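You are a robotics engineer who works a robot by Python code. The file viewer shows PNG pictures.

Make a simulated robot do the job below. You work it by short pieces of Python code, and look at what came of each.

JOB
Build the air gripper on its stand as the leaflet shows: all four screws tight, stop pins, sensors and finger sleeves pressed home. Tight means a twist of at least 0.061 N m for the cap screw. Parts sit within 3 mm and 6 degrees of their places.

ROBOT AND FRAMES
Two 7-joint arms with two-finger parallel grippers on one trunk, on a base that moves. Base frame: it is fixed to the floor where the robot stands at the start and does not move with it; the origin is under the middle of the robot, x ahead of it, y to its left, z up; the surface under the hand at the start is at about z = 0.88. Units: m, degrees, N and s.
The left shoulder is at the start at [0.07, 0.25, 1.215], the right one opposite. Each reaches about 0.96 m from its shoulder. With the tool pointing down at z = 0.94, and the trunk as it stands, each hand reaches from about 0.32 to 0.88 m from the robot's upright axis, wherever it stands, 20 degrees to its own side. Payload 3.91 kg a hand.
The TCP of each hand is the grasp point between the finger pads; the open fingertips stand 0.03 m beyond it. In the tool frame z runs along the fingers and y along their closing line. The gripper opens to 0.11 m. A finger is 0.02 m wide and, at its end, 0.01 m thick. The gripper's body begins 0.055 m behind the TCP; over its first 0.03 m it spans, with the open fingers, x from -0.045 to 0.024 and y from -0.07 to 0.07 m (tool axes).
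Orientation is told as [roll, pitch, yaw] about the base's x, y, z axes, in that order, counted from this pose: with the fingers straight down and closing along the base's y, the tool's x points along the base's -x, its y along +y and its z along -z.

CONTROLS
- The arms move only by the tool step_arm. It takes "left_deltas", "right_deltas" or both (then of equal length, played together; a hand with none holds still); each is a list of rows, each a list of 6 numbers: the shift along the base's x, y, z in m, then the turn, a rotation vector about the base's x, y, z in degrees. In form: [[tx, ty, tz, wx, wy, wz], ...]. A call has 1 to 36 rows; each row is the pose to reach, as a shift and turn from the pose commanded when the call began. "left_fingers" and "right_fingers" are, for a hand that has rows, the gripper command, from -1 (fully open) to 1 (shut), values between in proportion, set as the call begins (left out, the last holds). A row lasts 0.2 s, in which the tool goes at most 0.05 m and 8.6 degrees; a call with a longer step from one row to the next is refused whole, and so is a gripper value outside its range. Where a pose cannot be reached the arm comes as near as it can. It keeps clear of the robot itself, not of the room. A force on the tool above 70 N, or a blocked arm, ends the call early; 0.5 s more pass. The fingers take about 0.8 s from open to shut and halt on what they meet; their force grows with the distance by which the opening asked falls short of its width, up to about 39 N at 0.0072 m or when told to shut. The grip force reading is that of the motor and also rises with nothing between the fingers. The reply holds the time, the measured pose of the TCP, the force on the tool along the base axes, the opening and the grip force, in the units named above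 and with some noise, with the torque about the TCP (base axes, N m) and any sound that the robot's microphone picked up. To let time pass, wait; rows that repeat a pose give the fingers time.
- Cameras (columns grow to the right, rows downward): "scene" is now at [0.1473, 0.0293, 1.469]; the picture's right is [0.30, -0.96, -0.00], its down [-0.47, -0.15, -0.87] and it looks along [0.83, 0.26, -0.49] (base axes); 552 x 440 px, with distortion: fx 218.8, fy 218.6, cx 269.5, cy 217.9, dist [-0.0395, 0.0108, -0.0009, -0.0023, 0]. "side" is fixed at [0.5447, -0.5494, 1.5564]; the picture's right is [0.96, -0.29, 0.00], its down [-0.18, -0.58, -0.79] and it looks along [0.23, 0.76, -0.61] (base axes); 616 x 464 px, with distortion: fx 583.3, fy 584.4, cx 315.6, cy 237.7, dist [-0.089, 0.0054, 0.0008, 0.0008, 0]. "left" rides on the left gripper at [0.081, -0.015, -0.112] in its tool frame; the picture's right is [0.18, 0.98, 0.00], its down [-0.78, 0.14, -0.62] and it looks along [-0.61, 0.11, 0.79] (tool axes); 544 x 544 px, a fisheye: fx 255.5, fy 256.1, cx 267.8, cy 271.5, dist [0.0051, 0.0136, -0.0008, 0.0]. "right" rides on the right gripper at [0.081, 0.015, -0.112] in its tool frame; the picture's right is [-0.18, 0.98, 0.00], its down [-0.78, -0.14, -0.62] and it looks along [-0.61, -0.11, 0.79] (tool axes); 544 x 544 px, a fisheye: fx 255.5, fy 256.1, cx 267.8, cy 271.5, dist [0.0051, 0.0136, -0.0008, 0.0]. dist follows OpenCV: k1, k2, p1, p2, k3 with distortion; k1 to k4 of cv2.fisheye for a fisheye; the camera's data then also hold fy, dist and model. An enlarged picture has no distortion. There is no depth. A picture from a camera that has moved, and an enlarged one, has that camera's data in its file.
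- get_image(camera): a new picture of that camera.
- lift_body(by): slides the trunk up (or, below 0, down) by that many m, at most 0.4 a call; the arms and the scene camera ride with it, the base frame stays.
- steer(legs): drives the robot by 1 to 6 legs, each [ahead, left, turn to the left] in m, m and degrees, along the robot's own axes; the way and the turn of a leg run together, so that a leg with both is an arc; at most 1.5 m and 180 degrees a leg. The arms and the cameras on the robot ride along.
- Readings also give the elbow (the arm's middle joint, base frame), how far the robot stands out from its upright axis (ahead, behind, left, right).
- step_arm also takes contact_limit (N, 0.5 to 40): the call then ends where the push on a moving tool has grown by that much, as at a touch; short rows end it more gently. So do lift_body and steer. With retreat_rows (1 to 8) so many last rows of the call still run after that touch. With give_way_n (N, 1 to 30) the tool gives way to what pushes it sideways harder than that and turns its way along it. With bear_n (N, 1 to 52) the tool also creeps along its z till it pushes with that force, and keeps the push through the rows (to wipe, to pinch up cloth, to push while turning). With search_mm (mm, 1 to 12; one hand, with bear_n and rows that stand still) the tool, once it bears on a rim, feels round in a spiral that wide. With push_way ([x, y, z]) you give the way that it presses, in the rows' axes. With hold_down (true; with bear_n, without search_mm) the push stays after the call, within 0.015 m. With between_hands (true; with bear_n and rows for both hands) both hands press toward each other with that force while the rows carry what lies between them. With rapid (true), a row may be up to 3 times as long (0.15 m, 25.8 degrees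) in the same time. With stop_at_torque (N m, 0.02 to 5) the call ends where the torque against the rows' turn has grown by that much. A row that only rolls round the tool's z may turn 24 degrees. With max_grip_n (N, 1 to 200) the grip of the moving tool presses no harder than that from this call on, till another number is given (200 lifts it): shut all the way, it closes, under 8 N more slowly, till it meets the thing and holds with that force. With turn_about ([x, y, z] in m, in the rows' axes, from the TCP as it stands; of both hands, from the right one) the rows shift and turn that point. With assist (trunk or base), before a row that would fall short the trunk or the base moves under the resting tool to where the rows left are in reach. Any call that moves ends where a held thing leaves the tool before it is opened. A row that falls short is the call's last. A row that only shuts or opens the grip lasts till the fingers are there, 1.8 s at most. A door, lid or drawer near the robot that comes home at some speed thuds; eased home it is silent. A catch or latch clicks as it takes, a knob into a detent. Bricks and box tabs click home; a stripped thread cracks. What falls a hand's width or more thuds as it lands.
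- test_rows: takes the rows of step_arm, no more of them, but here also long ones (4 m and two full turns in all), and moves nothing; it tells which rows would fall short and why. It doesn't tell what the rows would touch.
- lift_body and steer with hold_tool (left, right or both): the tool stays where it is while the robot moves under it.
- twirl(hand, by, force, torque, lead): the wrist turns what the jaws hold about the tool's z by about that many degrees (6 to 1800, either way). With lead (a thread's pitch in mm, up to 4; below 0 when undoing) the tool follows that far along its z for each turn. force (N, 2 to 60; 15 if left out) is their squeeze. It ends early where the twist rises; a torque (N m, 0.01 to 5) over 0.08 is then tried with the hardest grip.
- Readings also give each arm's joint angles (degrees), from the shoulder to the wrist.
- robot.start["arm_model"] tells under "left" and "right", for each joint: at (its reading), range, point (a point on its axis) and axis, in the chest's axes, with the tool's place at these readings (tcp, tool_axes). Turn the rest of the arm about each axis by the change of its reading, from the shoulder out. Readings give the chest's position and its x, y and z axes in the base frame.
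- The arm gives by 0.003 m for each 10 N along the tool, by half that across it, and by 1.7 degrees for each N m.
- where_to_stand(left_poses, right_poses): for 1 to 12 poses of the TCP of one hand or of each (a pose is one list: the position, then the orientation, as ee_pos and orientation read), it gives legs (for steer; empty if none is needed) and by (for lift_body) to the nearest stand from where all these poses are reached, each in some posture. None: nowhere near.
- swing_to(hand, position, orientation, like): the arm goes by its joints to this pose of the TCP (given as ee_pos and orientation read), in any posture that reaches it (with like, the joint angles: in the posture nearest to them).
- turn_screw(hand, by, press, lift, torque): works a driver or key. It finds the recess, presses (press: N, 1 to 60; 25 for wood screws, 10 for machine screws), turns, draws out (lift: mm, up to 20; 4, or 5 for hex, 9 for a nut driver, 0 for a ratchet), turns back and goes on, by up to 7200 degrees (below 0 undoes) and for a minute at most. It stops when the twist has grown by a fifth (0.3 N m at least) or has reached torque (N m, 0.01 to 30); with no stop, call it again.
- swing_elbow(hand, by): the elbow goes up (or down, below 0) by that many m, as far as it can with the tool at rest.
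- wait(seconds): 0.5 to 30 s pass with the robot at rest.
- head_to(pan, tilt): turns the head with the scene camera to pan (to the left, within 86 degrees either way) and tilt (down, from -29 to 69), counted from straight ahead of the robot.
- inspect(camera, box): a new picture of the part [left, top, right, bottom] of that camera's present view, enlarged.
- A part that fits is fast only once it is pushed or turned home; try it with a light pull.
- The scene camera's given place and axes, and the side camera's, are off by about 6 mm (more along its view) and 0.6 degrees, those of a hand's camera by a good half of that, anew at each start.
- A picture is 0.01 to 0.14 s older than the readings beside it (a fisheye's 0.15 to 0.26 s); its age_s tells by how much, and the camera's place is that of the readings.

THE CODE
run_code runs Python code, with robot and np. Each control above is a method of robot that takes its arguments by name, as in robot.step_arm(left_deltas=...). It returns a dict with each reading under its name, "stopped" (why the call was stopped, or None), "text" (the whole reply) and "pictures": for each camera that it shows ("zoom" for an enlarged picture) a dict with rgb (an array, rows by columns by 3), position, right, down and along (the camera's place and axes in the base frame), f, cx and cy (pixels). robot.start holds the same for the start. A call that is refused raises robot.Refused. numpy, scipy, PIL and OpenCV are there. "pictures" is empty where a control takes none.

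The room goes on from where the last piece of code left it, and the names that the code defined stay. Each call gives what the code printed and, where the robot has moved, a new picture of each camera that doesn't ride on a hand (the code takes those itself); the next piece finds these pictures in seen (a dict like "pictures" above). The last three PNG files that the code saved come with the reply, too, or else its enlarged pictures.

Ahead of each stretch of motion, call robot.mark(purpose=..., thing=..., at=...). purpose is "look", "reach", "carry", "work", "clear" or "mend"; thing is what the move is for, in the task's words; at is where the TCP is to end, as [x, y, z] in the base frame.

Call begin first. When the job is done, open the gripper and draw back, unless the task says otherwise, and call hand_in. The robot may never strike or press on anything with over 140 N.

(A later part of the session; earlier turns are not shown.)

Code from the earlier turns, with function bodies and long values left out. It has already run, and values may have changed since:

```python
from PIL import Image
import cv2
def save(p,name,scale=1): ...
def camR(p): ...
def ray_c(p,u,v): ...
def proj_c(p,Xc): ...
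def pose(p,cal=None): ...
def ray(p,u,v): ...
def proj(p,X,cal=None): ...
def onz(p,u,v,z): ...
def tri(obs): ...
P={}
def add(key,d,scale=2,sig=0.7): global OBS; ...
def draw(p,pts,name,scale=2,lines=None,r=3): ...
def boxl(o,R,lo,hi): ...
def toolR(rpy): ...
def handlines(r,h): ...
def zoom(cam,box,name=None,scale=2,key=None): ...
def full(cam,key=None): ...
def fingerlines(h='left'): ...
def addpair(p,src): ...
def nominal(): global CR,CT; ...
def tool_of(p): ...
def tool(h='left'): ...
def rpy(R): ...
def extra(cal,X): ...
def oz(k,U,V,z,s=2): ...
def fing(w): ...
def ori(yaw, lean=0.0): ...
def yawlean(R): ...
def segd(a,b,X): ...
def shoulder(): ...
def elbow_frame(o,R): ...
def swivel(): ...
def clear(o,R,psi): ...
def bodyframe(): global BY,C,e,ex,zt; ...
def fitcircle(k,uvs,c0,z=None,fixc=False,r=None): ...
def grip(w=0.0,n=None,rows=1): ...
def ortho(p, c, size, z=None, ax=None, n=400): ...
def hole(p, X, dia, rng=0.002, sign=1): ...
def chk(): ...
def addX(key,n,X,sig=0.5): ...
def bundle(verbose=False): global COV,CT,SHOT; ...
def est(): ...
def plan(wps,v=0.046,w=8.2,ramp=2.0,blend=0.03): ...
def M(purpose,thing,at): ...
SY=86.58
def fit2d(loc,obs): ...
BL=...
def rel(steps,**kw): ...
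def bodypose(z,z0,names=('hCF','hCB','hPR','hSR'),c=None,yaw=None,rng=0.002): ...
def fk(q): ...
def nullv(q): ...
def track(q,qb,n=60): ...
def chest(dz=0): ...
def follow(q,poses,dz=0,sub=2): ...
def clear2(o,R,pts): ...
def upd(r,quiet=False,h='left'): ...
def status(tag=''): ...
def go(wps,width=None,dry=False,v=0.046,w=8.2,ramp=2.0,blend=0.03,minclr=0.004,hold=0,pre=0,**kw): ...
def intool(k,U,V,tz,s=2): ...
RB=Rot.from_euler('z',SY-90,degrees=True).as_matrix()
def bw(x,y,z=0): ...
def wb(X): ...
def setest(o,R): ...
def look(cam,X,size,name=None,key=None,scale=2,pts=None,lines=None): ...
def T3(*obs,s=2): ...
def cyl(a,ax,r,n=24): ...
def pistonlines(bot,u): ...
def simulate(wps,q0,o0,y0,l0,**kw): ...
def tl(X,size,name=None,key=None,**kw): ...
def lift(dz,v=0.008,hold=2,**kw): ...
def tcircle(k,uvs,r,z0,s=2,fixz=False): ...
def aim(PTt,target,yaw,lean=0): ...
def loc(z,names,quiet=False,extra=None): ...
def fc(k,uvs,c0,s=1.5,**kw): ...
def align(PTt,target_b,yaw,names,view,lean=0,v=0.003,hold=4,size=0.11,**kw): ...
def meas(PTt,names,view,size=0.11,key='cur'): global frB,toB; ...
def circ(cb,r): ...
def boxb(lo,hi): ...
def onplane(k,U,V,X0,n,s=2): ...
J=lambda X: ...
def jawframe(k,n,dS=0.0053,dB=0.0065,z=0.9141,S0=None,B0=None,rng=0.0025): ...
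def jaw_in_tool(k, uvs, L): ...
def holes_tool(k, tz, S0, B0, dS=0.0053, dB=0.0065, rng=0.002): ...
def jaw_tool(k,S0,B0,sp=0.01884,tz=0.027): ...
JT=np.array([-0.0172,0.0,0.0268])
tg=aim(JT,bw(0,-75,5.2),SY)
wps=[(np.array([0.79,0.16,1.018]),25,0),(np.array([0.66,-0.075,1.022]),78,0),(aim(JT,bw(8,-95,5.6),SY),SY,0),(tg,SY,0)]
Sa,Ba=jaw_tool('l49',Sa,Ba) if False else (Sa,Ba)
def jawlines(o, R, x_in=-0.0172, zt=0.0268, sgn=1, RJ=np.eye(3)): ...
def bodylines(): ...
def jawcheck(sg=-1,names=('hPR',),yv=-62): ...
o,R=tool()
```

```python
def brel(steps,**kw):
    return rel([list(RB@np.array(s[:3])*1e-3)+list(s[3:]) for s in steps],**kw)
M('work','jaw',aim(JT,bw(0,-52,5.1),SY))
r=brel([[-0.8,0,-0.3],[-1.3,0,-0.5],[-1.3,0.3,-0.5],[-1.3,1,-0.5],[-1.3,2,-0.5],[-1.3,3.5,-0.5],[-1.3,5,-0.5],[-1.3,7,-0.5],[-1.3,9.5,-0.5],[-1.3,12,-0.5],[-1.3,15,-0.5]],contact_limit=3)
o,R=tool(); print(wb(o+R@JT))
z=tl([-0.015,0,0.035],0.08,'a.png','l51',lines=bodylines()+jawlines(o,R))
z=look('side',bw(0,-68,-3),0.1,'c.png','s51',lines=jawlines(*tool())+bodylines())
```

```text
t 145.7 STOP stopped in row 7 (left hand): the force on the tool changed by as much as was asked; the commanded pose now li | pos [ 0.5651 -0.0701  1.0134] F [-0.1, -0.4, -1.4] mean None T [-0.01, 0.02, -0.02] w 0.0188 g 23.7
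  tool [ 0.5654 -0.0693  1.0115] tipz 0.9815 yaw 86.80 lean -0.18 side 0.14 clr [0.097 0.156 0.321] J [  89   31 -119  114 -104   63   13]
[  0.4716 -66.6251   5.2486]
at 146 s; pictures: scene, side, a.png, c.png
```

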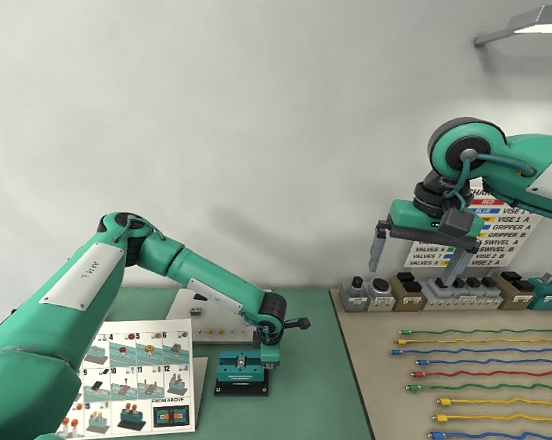

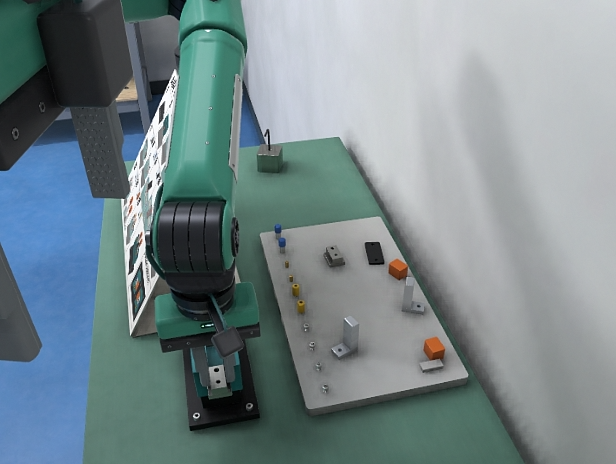

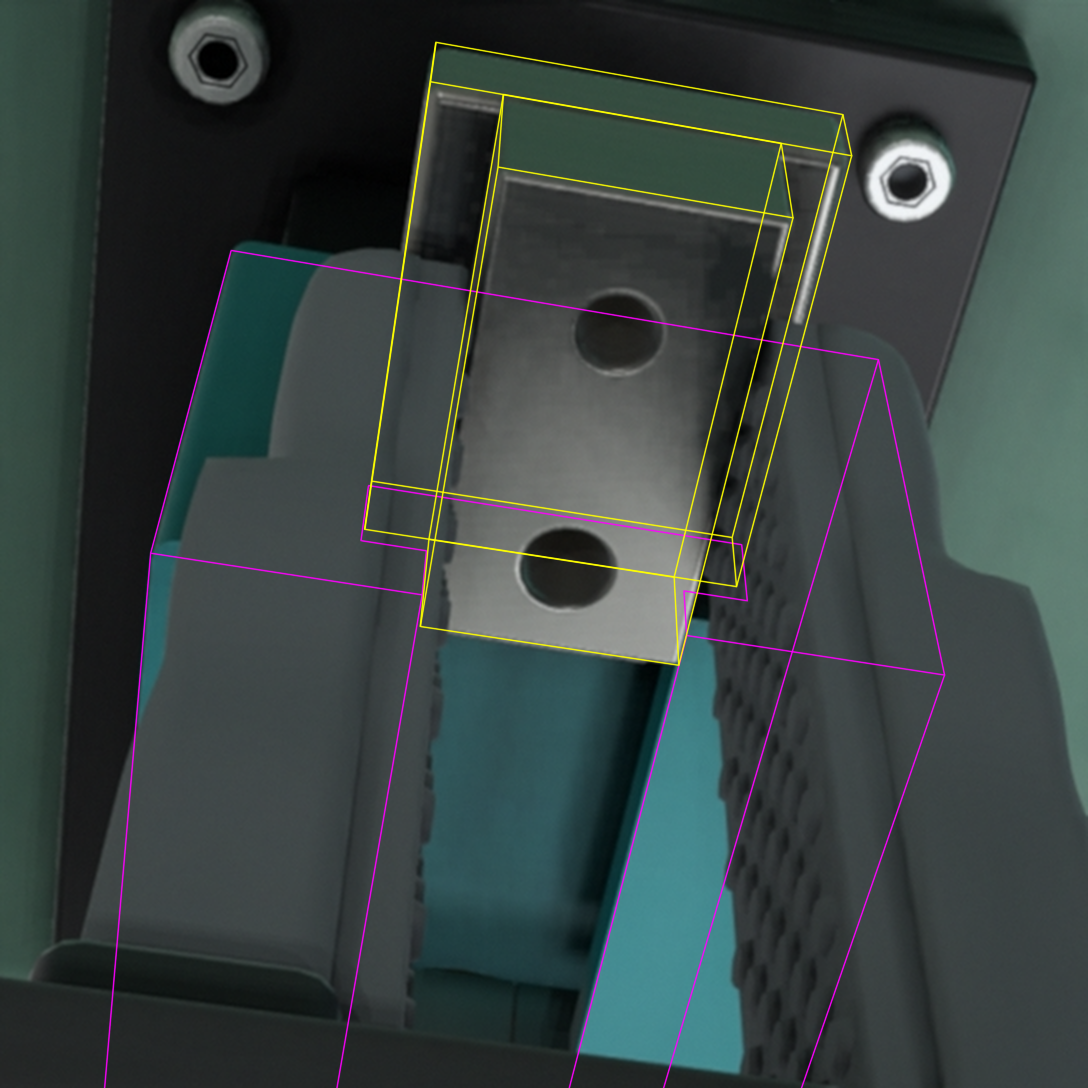

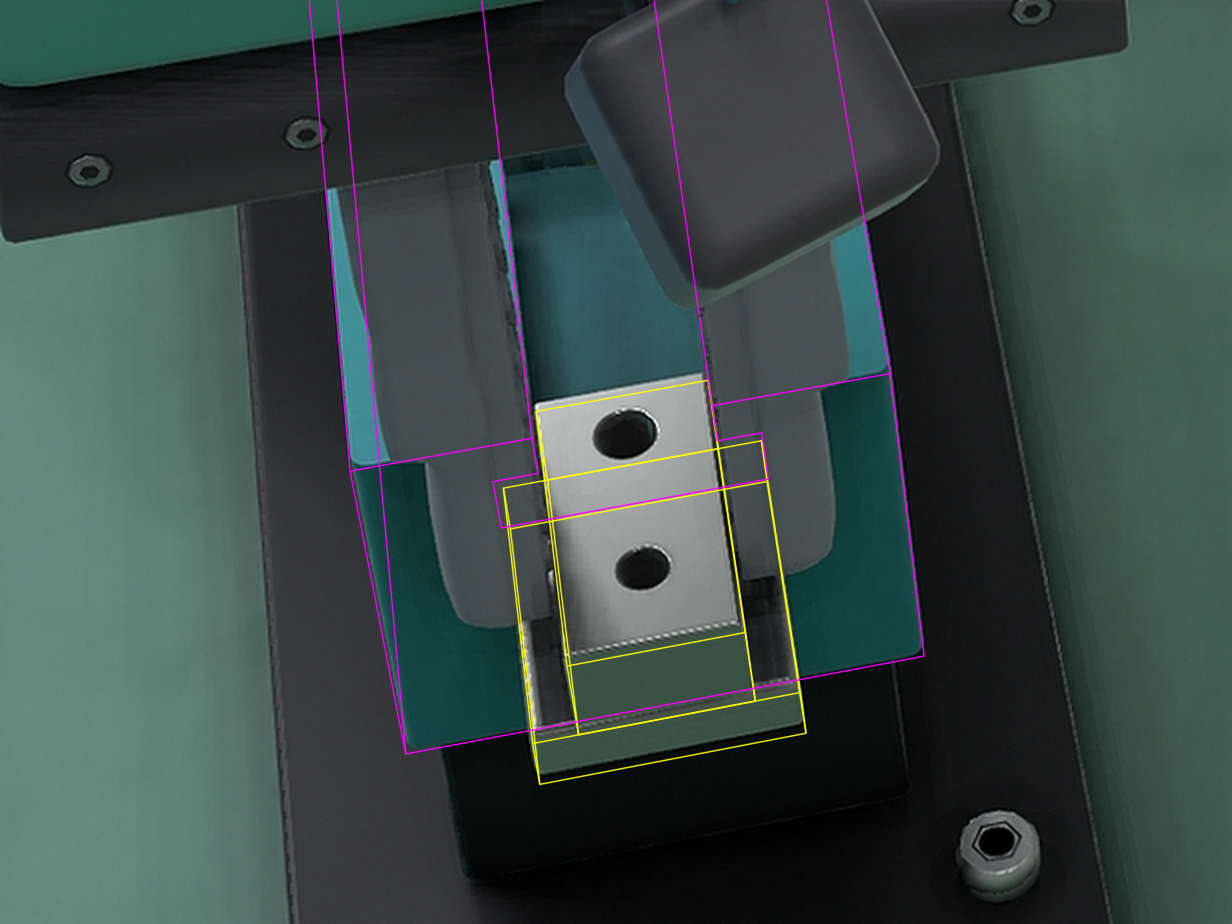

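```python
upd(robot.wait(seconds=0.5)); status()
o,R=tool(); print(wb(o+R@JT))
z=tl([-0.012,0,0.033],0.06,'a.png','l52',lines=bodylines()+jawlines(o,R))
z=look('side',bw(0,-70,-3),0.075,'c.png','s52',lines=jawlines(*tool())+bodylines())
z=look('scene',bw(-10,-70,-3),0.06,'b.png','c52',lines=jawlines(*tool())+bodylines())
```

```text
t 146.2  | pos [ 0.5649 -0.0701  1.0134] F [0.3, -0.2, -2.1] mean [0.01, -0.17, -1.27] T [-0.01, 0.0, -0.05] w 0.0188 g 23.3
  tool [ 0.5652 -0.0694  1.0116] tipz 0.9816 yaw 86.79 lean -0.20 side 0.13 clr [0.097 0.156 0.321] J [  89   31 -119  114 -104   63   13]
[  0.3153 -66.67     5.3206]
at 146 s; pictures: scene, side, a.png, c.png, b.png
```

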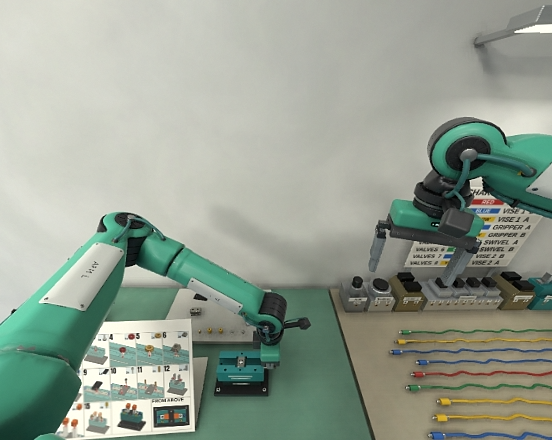

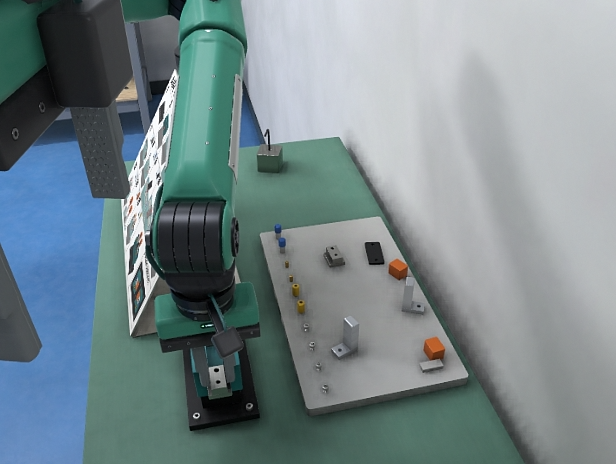

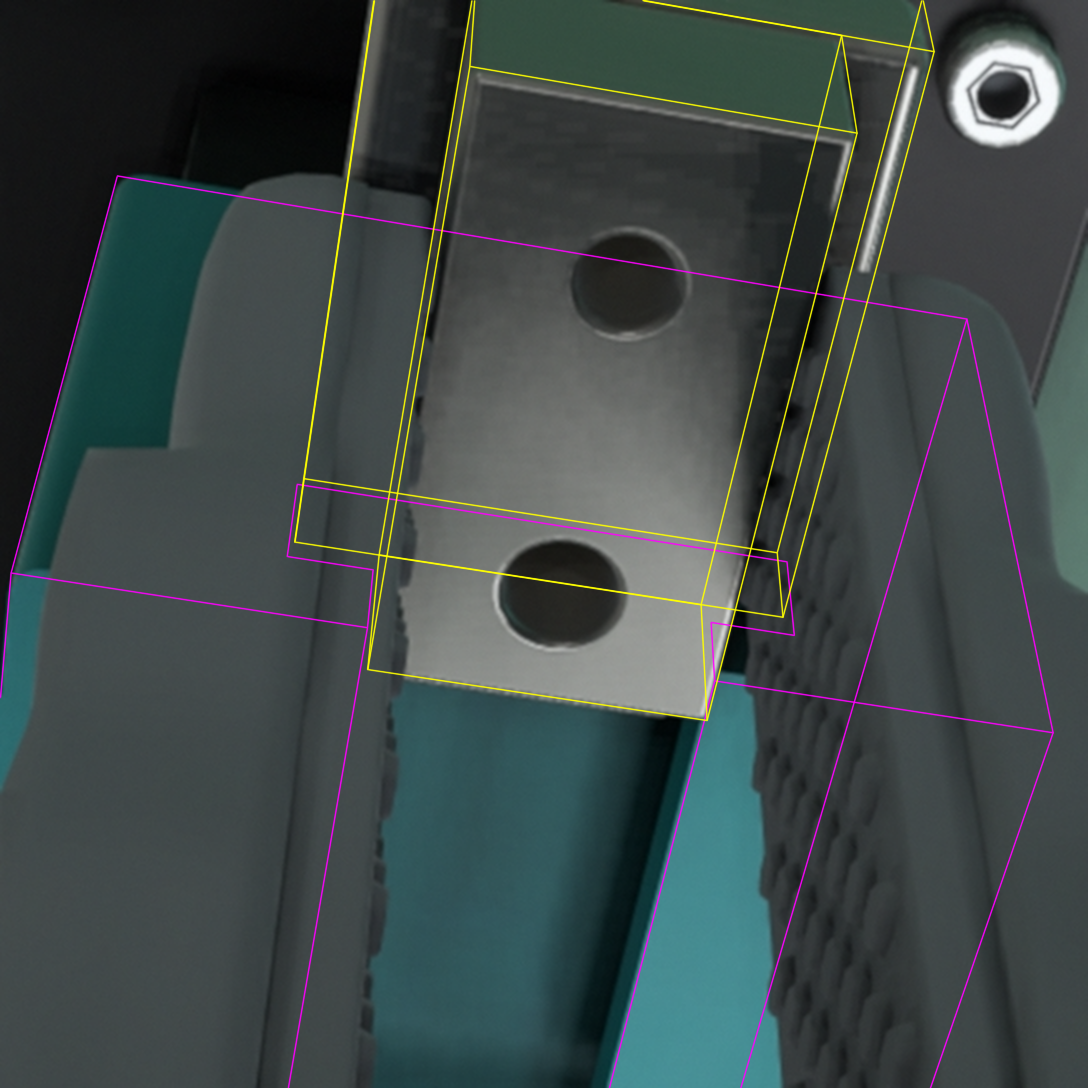

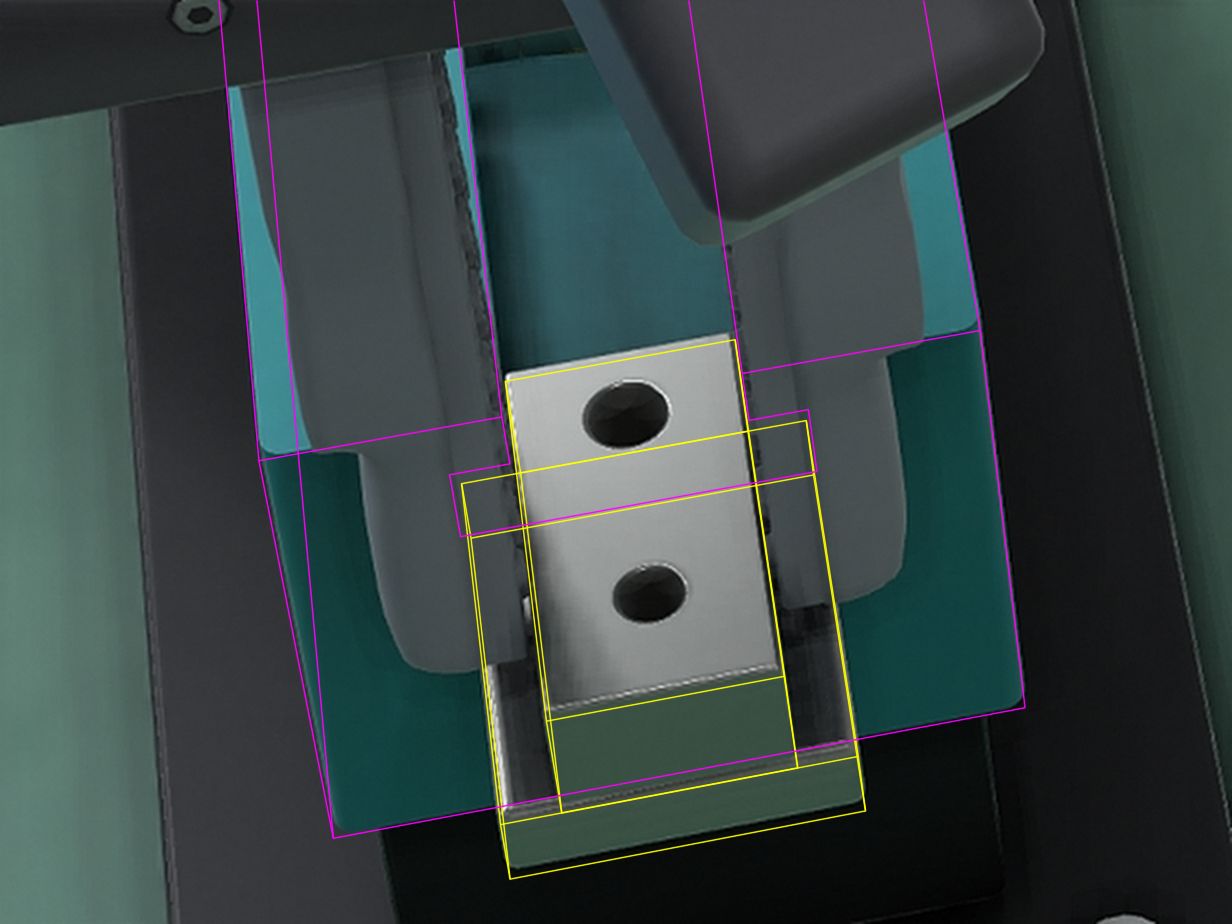

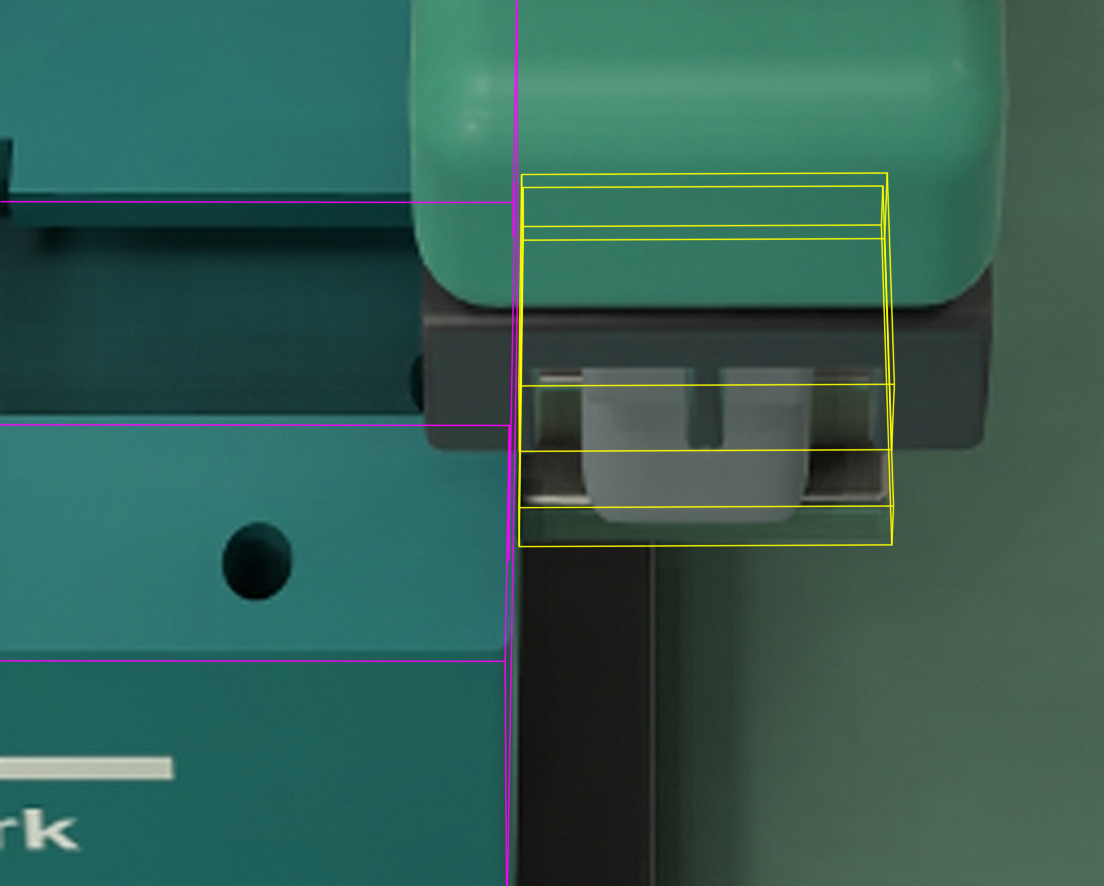

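```python
res=[]
for k,p in P.items():
    if not isinstance(p,dict) or 'rgb' not in p: continue
    try:
        uv=proj(p,[bw(-15,-65.8,-14),bw(15,-65.8,-6)]); H,Wd=p['rgb'].shape[:2]
        if (uv>0).all() and (uv[:,0]<Wd).all() and (uv[:,1]<H).all(): res.append((k,round(np.linalg.norm(uv[0]-uv[1]))))
    except Exception as e: pass
print(res)
```

```text
[('scene0', 11), ('side0', 24), ('left0', 20), ('right0', 19), ('sc_stand', 64), ('r0_stand', 88), ('sd_stand', 89), ('sc_under', 21), ('l1_stand', 87), ('sc1_stand', 80), ('right1', 14), ('l5_body', 158), ('s5_body', 96), ('l6_body', 138), ('l7_body', 135), ('l8_body', 134), ('l9_body', 136), ('sc9', 77), ('r9', 64), ('s10', 96), ('l21b', 86), ('l22b', 87), ('l26b', 83), ('l27b', 82), ('l32b', 146), ('cur', 146), ('s43', 278), ('l49', 201), ('s49', 139), ('c49', 135), ('r49', 128), ('l50', 189), ('c50', 135), ('s50', 139), ('l51', 190), ('s51', 139), ('l52', 250), ('s52', 185), ('c52', 189)]
at 146 s; pictures: none, as the robot has not moved
```

```python
def crop(p,X,half,name,lines=None,pts=None,out=1000,gain=1.0):
    u,v=proj(p,X)[0]; H,Wd=p['rgb'].shape[:2]
    sc=out/(2*half); Mx=np.array([[sc,0,out/2-sc*u],[0,sc,out/2-sc*v]])
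    im=cv2.warpAffine(np.ascontiguousarray(p['rgb']).astype('uint8'),Mx,(out,out),flags=cv2.INTER_CUBIC)
    if gain!=1: im=(255*(im/255.)**(1/gain)).astype('uint8')
    S=lambda X: proj(p,X)@Mx[:,:2].T+Mx[:,2]
    for L in (lines or []):
        col=(255,255,0)
        if isinstance(L,tuple): L,col=L
        uv=S(np.array(L))
        if np.abs(uv).max()<20000: cv2.polylines(im,[np.round(uv*16).astype(np.int32)],False,col,1,cv2.LINE_AA,4)
    for n,X in (pts or {}).items():
        a,b=S(X)[0]; cv2.drawMarker(im,(int(round(a)),int(round(b))),(255,0,255),cv2.MARKER_CROSS,12,1)
    Image.fromarray(im).save(name); return lambda U,V:((U-Mx[0,2])/sc,(V-Mx[1,2])/sc)
f=crop(P['s43'],bw(0,-65.8,-7),190,'a.png',lines=bodylines(),gain=1.6)
f2=crop(P['s43'],bw(0,-65.8,-7),190,'b.png',gain=1.6)
o,R=tool()
f3=crop(P['s52'],o+R@np.array([0.0184,0,0.038]),120,'c.png',lines=jawlines(o,R),gain=1.3)
```

```text
at 146 s; pictures: a.png, b.png, c.png
```

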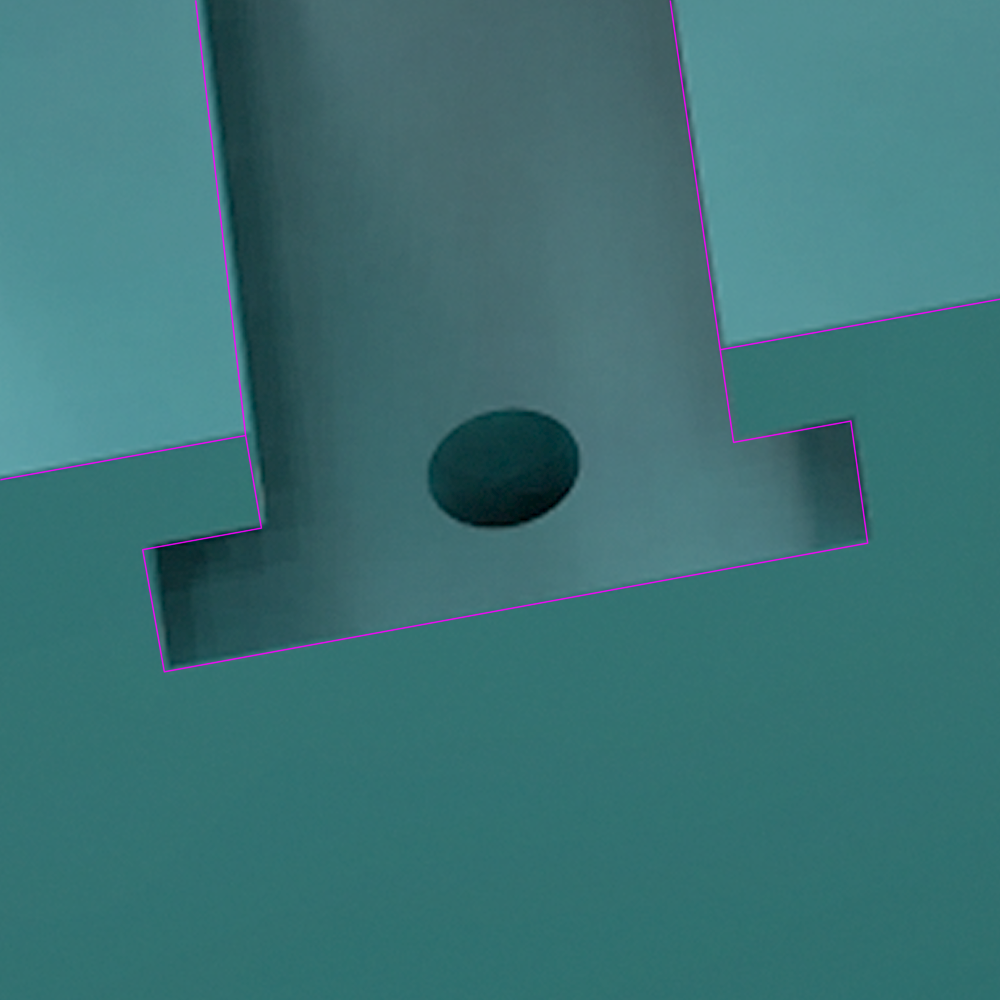

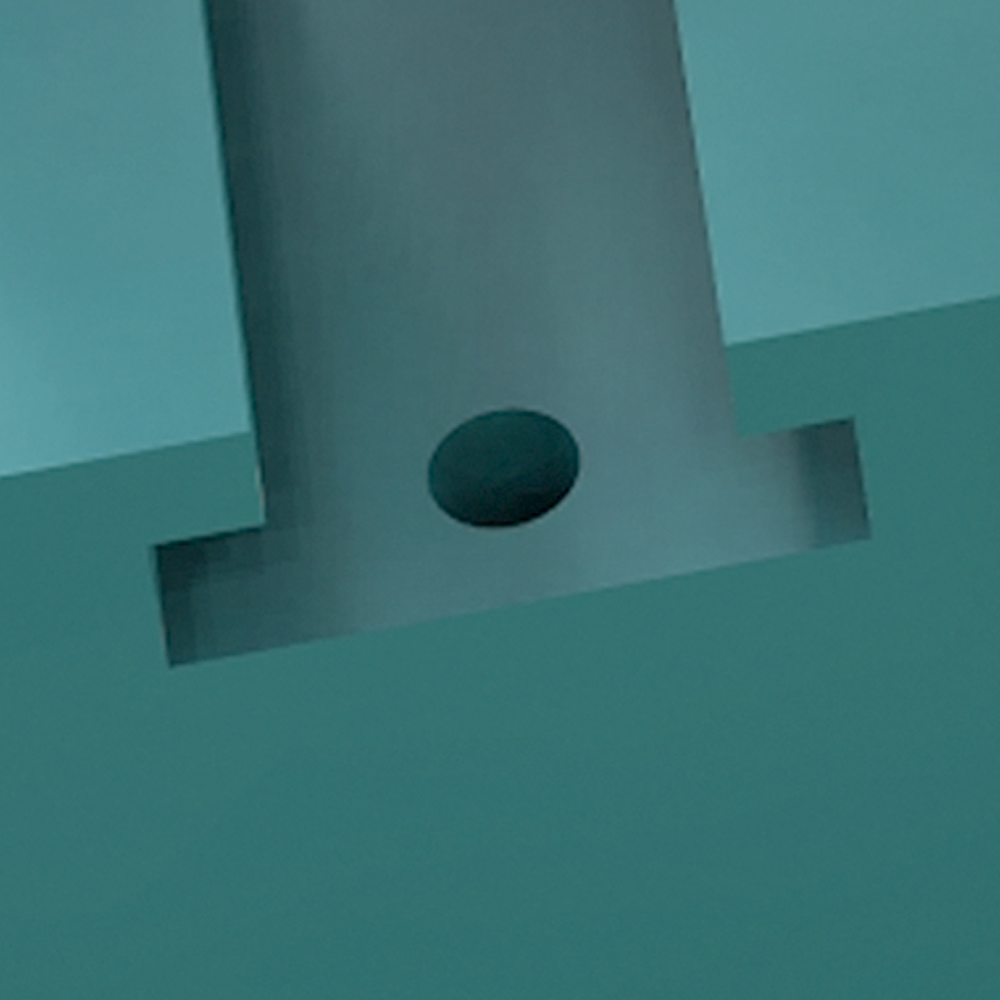

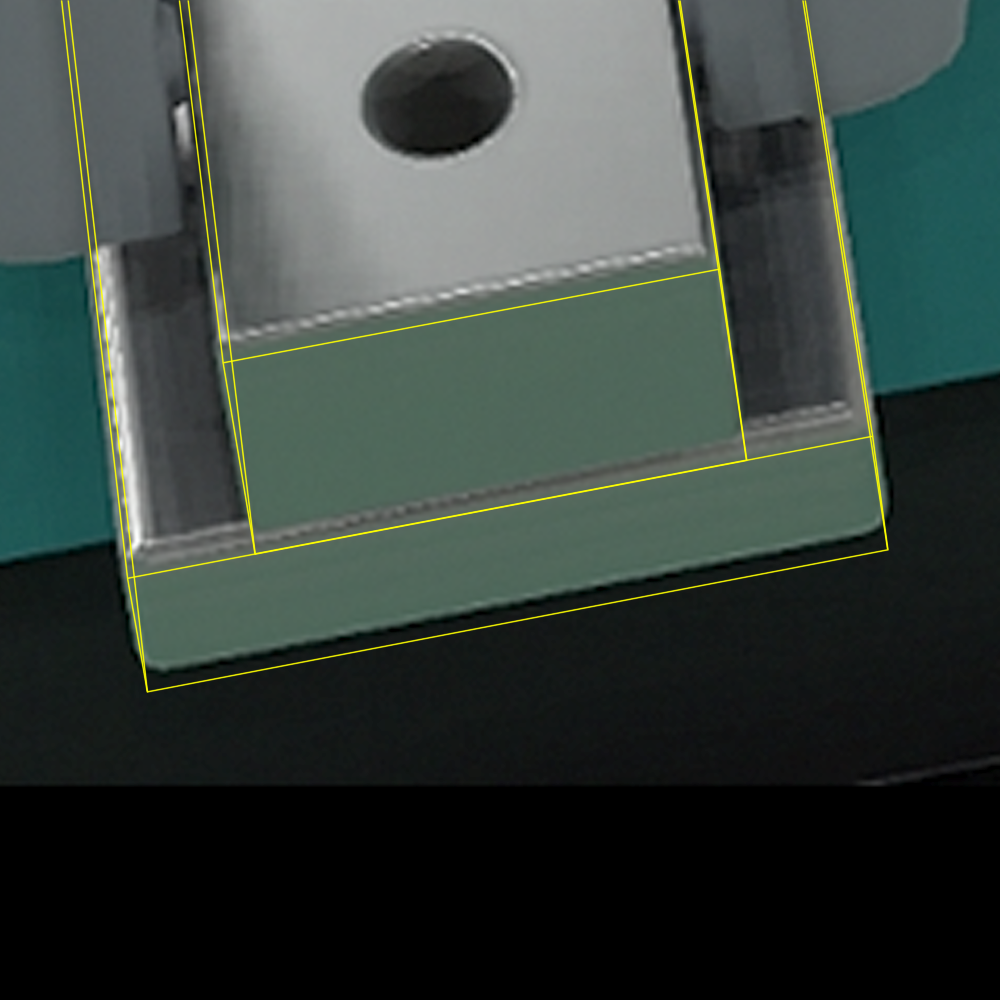

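```python
M('work','jaw',aim(JT,bw(0,-15.3,5.0),SY))
r=rel([[0,0,0]]*2,bear_n=4,search_mm=1.5,push_way=[float(a) for a in RB[:,1]])
print(r['text'])
o,R=tool(); print(wb(o+R@JT))
z=tl([-0.012,0,0.033],0.08,'a.png','l53',lines=bodylines()+jawlines(o,R))
z=look('side',o+R@np.array([0,0,0.035]),0.1,'c.png','s53',lines=jawlines(*tool())+bodylines())
```

```text
t 170.6  | pos [ 0.568  -0.0138  1.0132] F [-0.7, -3.7, -0.9] mean [-0.47, -2.31, -2.08] T [-0.11, -0.09, 0.01] w 0.0188 g 23.6
   > the left tool went since the first touch: [0.0001, 0.0011, 0.0003]
  tool [ 0.568  -0.0154  1.0125] tipz 0.9825 yaw 86.62 lean -1.35 side 0.54 clr [0.07  0.101 0.321] J [  88   41 -120  118 -107   62    9]
time: 170.6
left_ee_pos: [0.568, -0.0138, 1.0132]
left_orientation: [0.4, 1.3, 86.7]
left_ft_force: [-0.7, -3.7, -0.9]
left_mean force: [-0.47, -2.31, -2.08]
left_torque: [-0.11, -0.09, 0.01]
left_width: 0.0188
left_grip_force: 23.6
left_joint angles: [88.5, 40.6, -119.9, 118.5, -107.0, 62.4, 9.1]
left_elbow: [0.6171, 0.318, 1.3749]
right_ee_pos: [0.4937, -0.3058, 1.4068]
right_orientation: [0.0, 0.1, -20.2]
right_ft_force: [1.0, -0.5, 0.3]
right_mean force: [0.0, -0.05, -0.01]
right_torque: [0.0, 0.01, -0.01]
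right_width: 0.11
right_grip_force: 0.1
right_joint angles: [112.1, 37.3, -84.2, 110.3, -66.5, 101.4, -103.7]
right_elbow: [0.2727, -0.5892, 1.5153]
left joints allow a turn about the tool's z of: [190.0, -170.0]
the left tool went since the first touch: [0.0001, 0.0011, 0.0003]
trunk travel left (down, up): [-0.827, 0.113]
robot x, y, heading: [0.0832, -0.0153, -20.4]
stands out: [0.532, 0.29, 0.579, 0.548]
chest position: [0.0899, -0.0175, 1.3918]
chest axes: [[0.938, -0.3465, -0.0041], [0.3465, 0.938, 0.0002], [0.0038, -0.0017, 1.0]]
head pan, tilt: [17.2, 29.3]
[ -0.2504 -13.2269   5.9073]
at 171 s; pictures: scene, side, a.png, c.png
```

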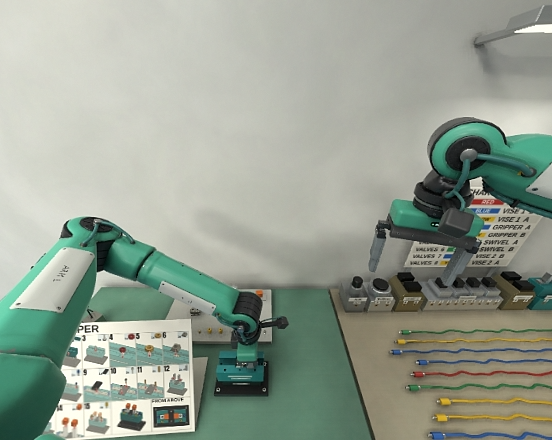

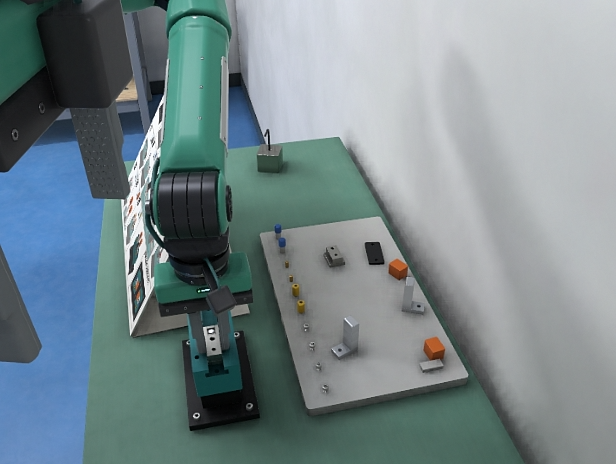

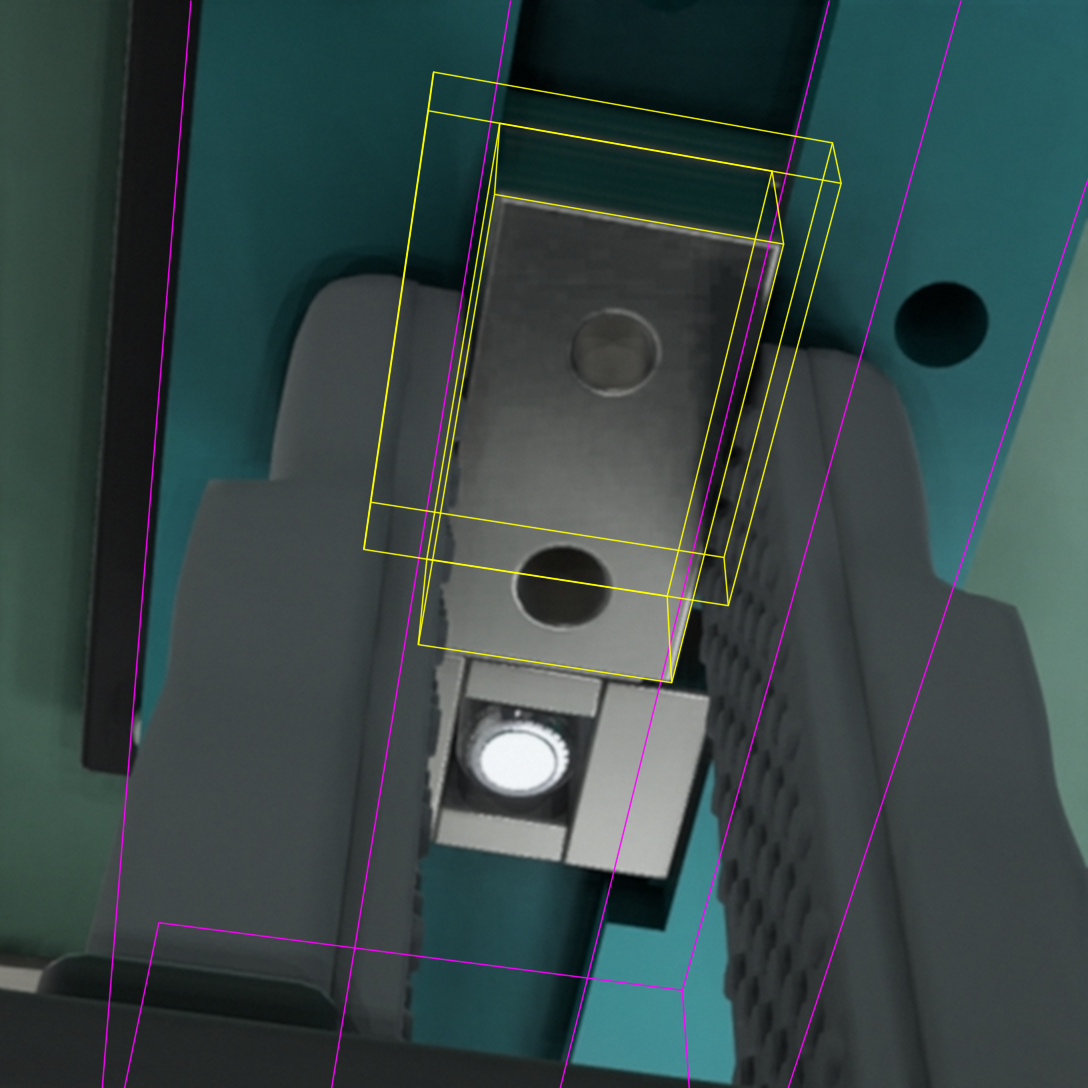

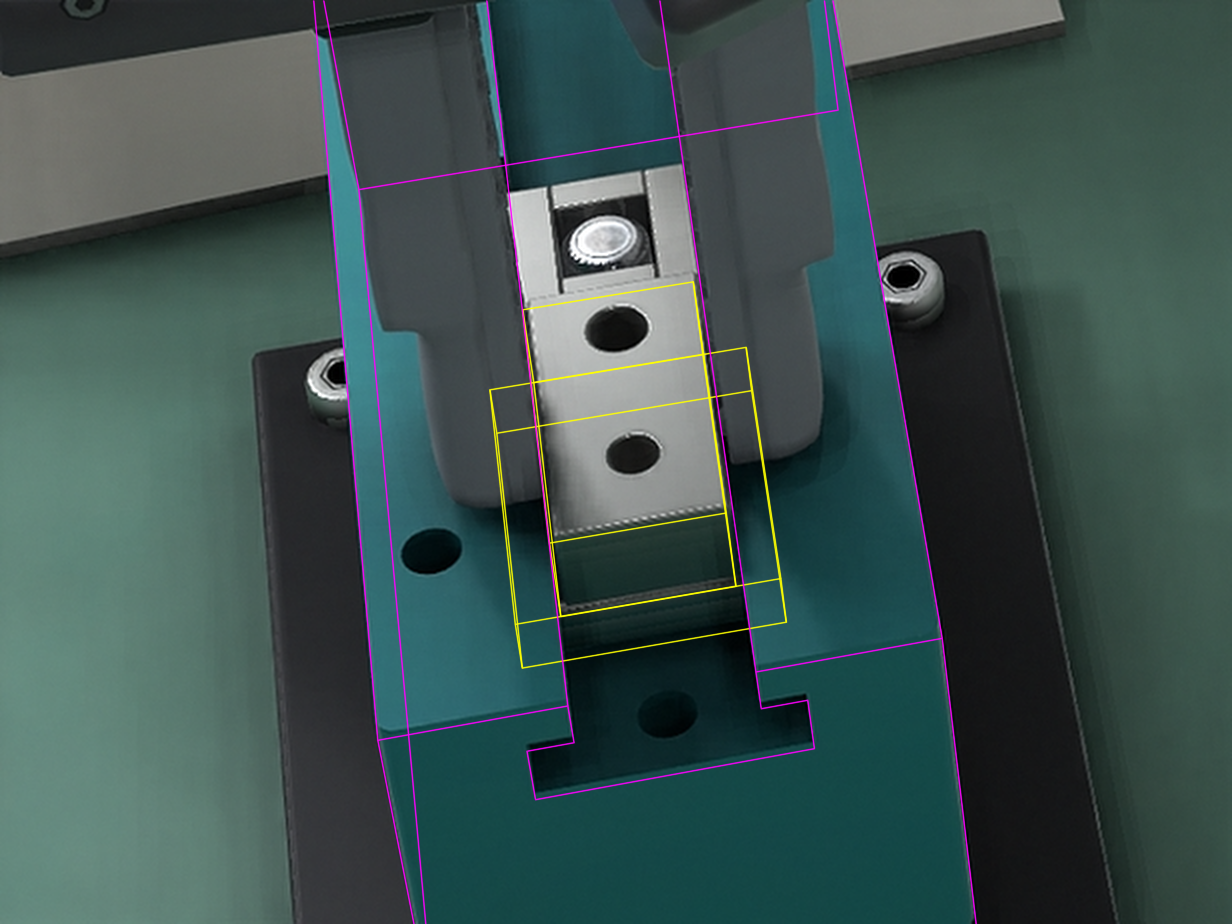

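```python
def bh(k,b,dia,rng=0.003,sign=0):
    X,d,s=hole(P[k],bw(*b),dia,rng,sign=sign); return wb(X).round(2),round(d*1e3,2),round(s,1)
for k in ('s53','l53'):
    print(k,'hSR',bh(k,(-22.4,-41.9,0),.0065),'small',bh(k,(0,-39,4.9),.0053),'big',bh(k,(0,-20,4.9),.0065))
print('s53 hPR',bh('s53',(0,-58.3,-14),.0065))
print('s43 hSR',bh('s43',(-22.4,-41.9,0),.0065),'hPR',bh('s43',(0,-58.3,-14),.0065))
z=look('scene',bw(0,0,0),0.15,'b.png','c53',lines=bodylines())
# leaflet 'from above'
pl=look('scene',[0.475,0.20,0.935],0.16,'a.png','leaf_top')
```

```text
s53 hSR (array([-22.56, -40.86,   0.  ]), np.float64(6.51), np.float64(10.0)) small (array([  0.18, -36.47,   4.9 ]), np.float64(5.79), np.float64(12.8)) big (array([  0.16, -17.56,   4.9 ]), np.float64(6.94), np.float64(13.8))
l53 hSR (array([-23.24, -42.05,   0.  ]), np.float64(6.52), np.float64(8.8)) small (array([ -0.7 , -38.37,   4.9 ]), np.float64(5.55), np.float64(5.4)) big (array([ -0.52, -19.37,   4.9 ]), np.float64(6.86), np.float64(10.6))
s53 hPR (array([ -0.03, -57.4 , -14.  ]), np.float64(6.52), np.float64(4.8))
s43 hSR (array([-22.35, -41.62,   0.  ]), np.float64(6.54), np.float64(9.9)) hPR (array([  0.19, -58.13, -14.  ]), np.float64(6.54), np.float64(7.9))
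at 171 s; pictures: b.png, a.png
```

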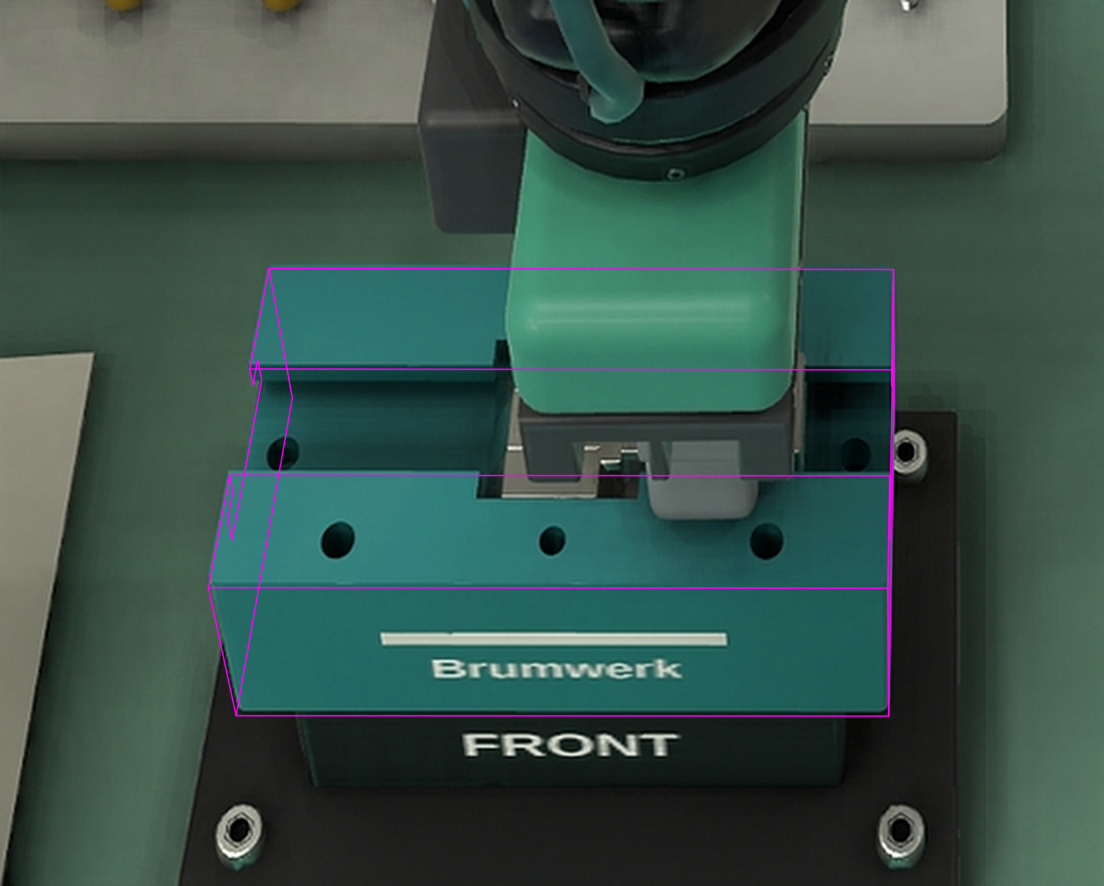

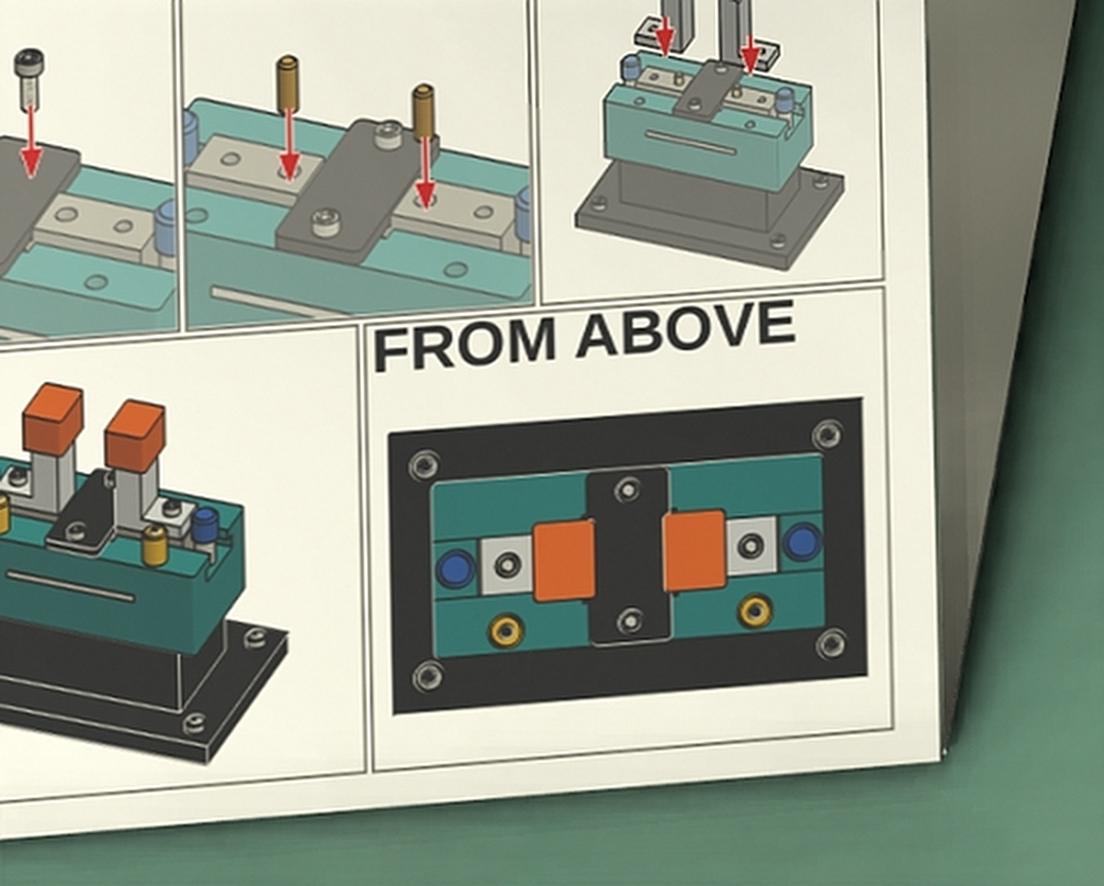

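```python
M('work','jaw',tool()[0]-0.003*RB[:,1])
r=brel([[0,-1,-0.1],[0,-2.2,-0.2],[0,-3.0,-0.3]]+[[0,-3.0,-0.3]]*4)
o,R=tool()
z=tl([0,0,0.033],0.08,'a.png','l54')
z=look('side',o+R@np.array([0,0,0.035]),0.1,None,'s54')
for k in ('s54','l54'):
    print(k,'hSR',bh(k,(-22.4,-41.9,0),.0065),'small',bh(k,(0,-40.5,4.9),.0053),'big',bh(k,(0,-21.5,4.9),.0065))
```

```text
t 172.0  | pos [ 0.5676 -0.0143  1.0128] F [-0.5, 0.5, 0.9] mean [-0.32, -0.14, 1.6] T [-0.03, 0.07, 0.0] w 0.0188 g 23.7
  tool [ 0.5672 -0.0163  1.0121] tipz 0.9821 yaw 86.71 lean -1.12 side -0.15 clr [0.071 0.102 0.322] J [  88   40 -120  119 -108   63   10]
s54 hSR (array([-22.55, -41.03,   0.  ]), np.float64(6.52), np.float64(9.8)) small (array([  0.17, -37.41,   4.9 ]), np.float64(5.81), np.float64(13.0)) big (array([  0.16, -18.38,   4.9 ]), np.float64(6.98), np.float64(14.2))
l54 hSR (array([-23.54, -42.9 ,   0.  ]), np.float64(6.44), np.float64(8.8)) small (array([ -1.01, -39.41,   4.9 ]), np.float64(5.54), np.float64(5.4)) big (array([ -0.88, -20.4 ,   4.9 ]), np.float64(6.84), np.float64(10.7))
at 172 s; pictures: scene, side, a.png
```

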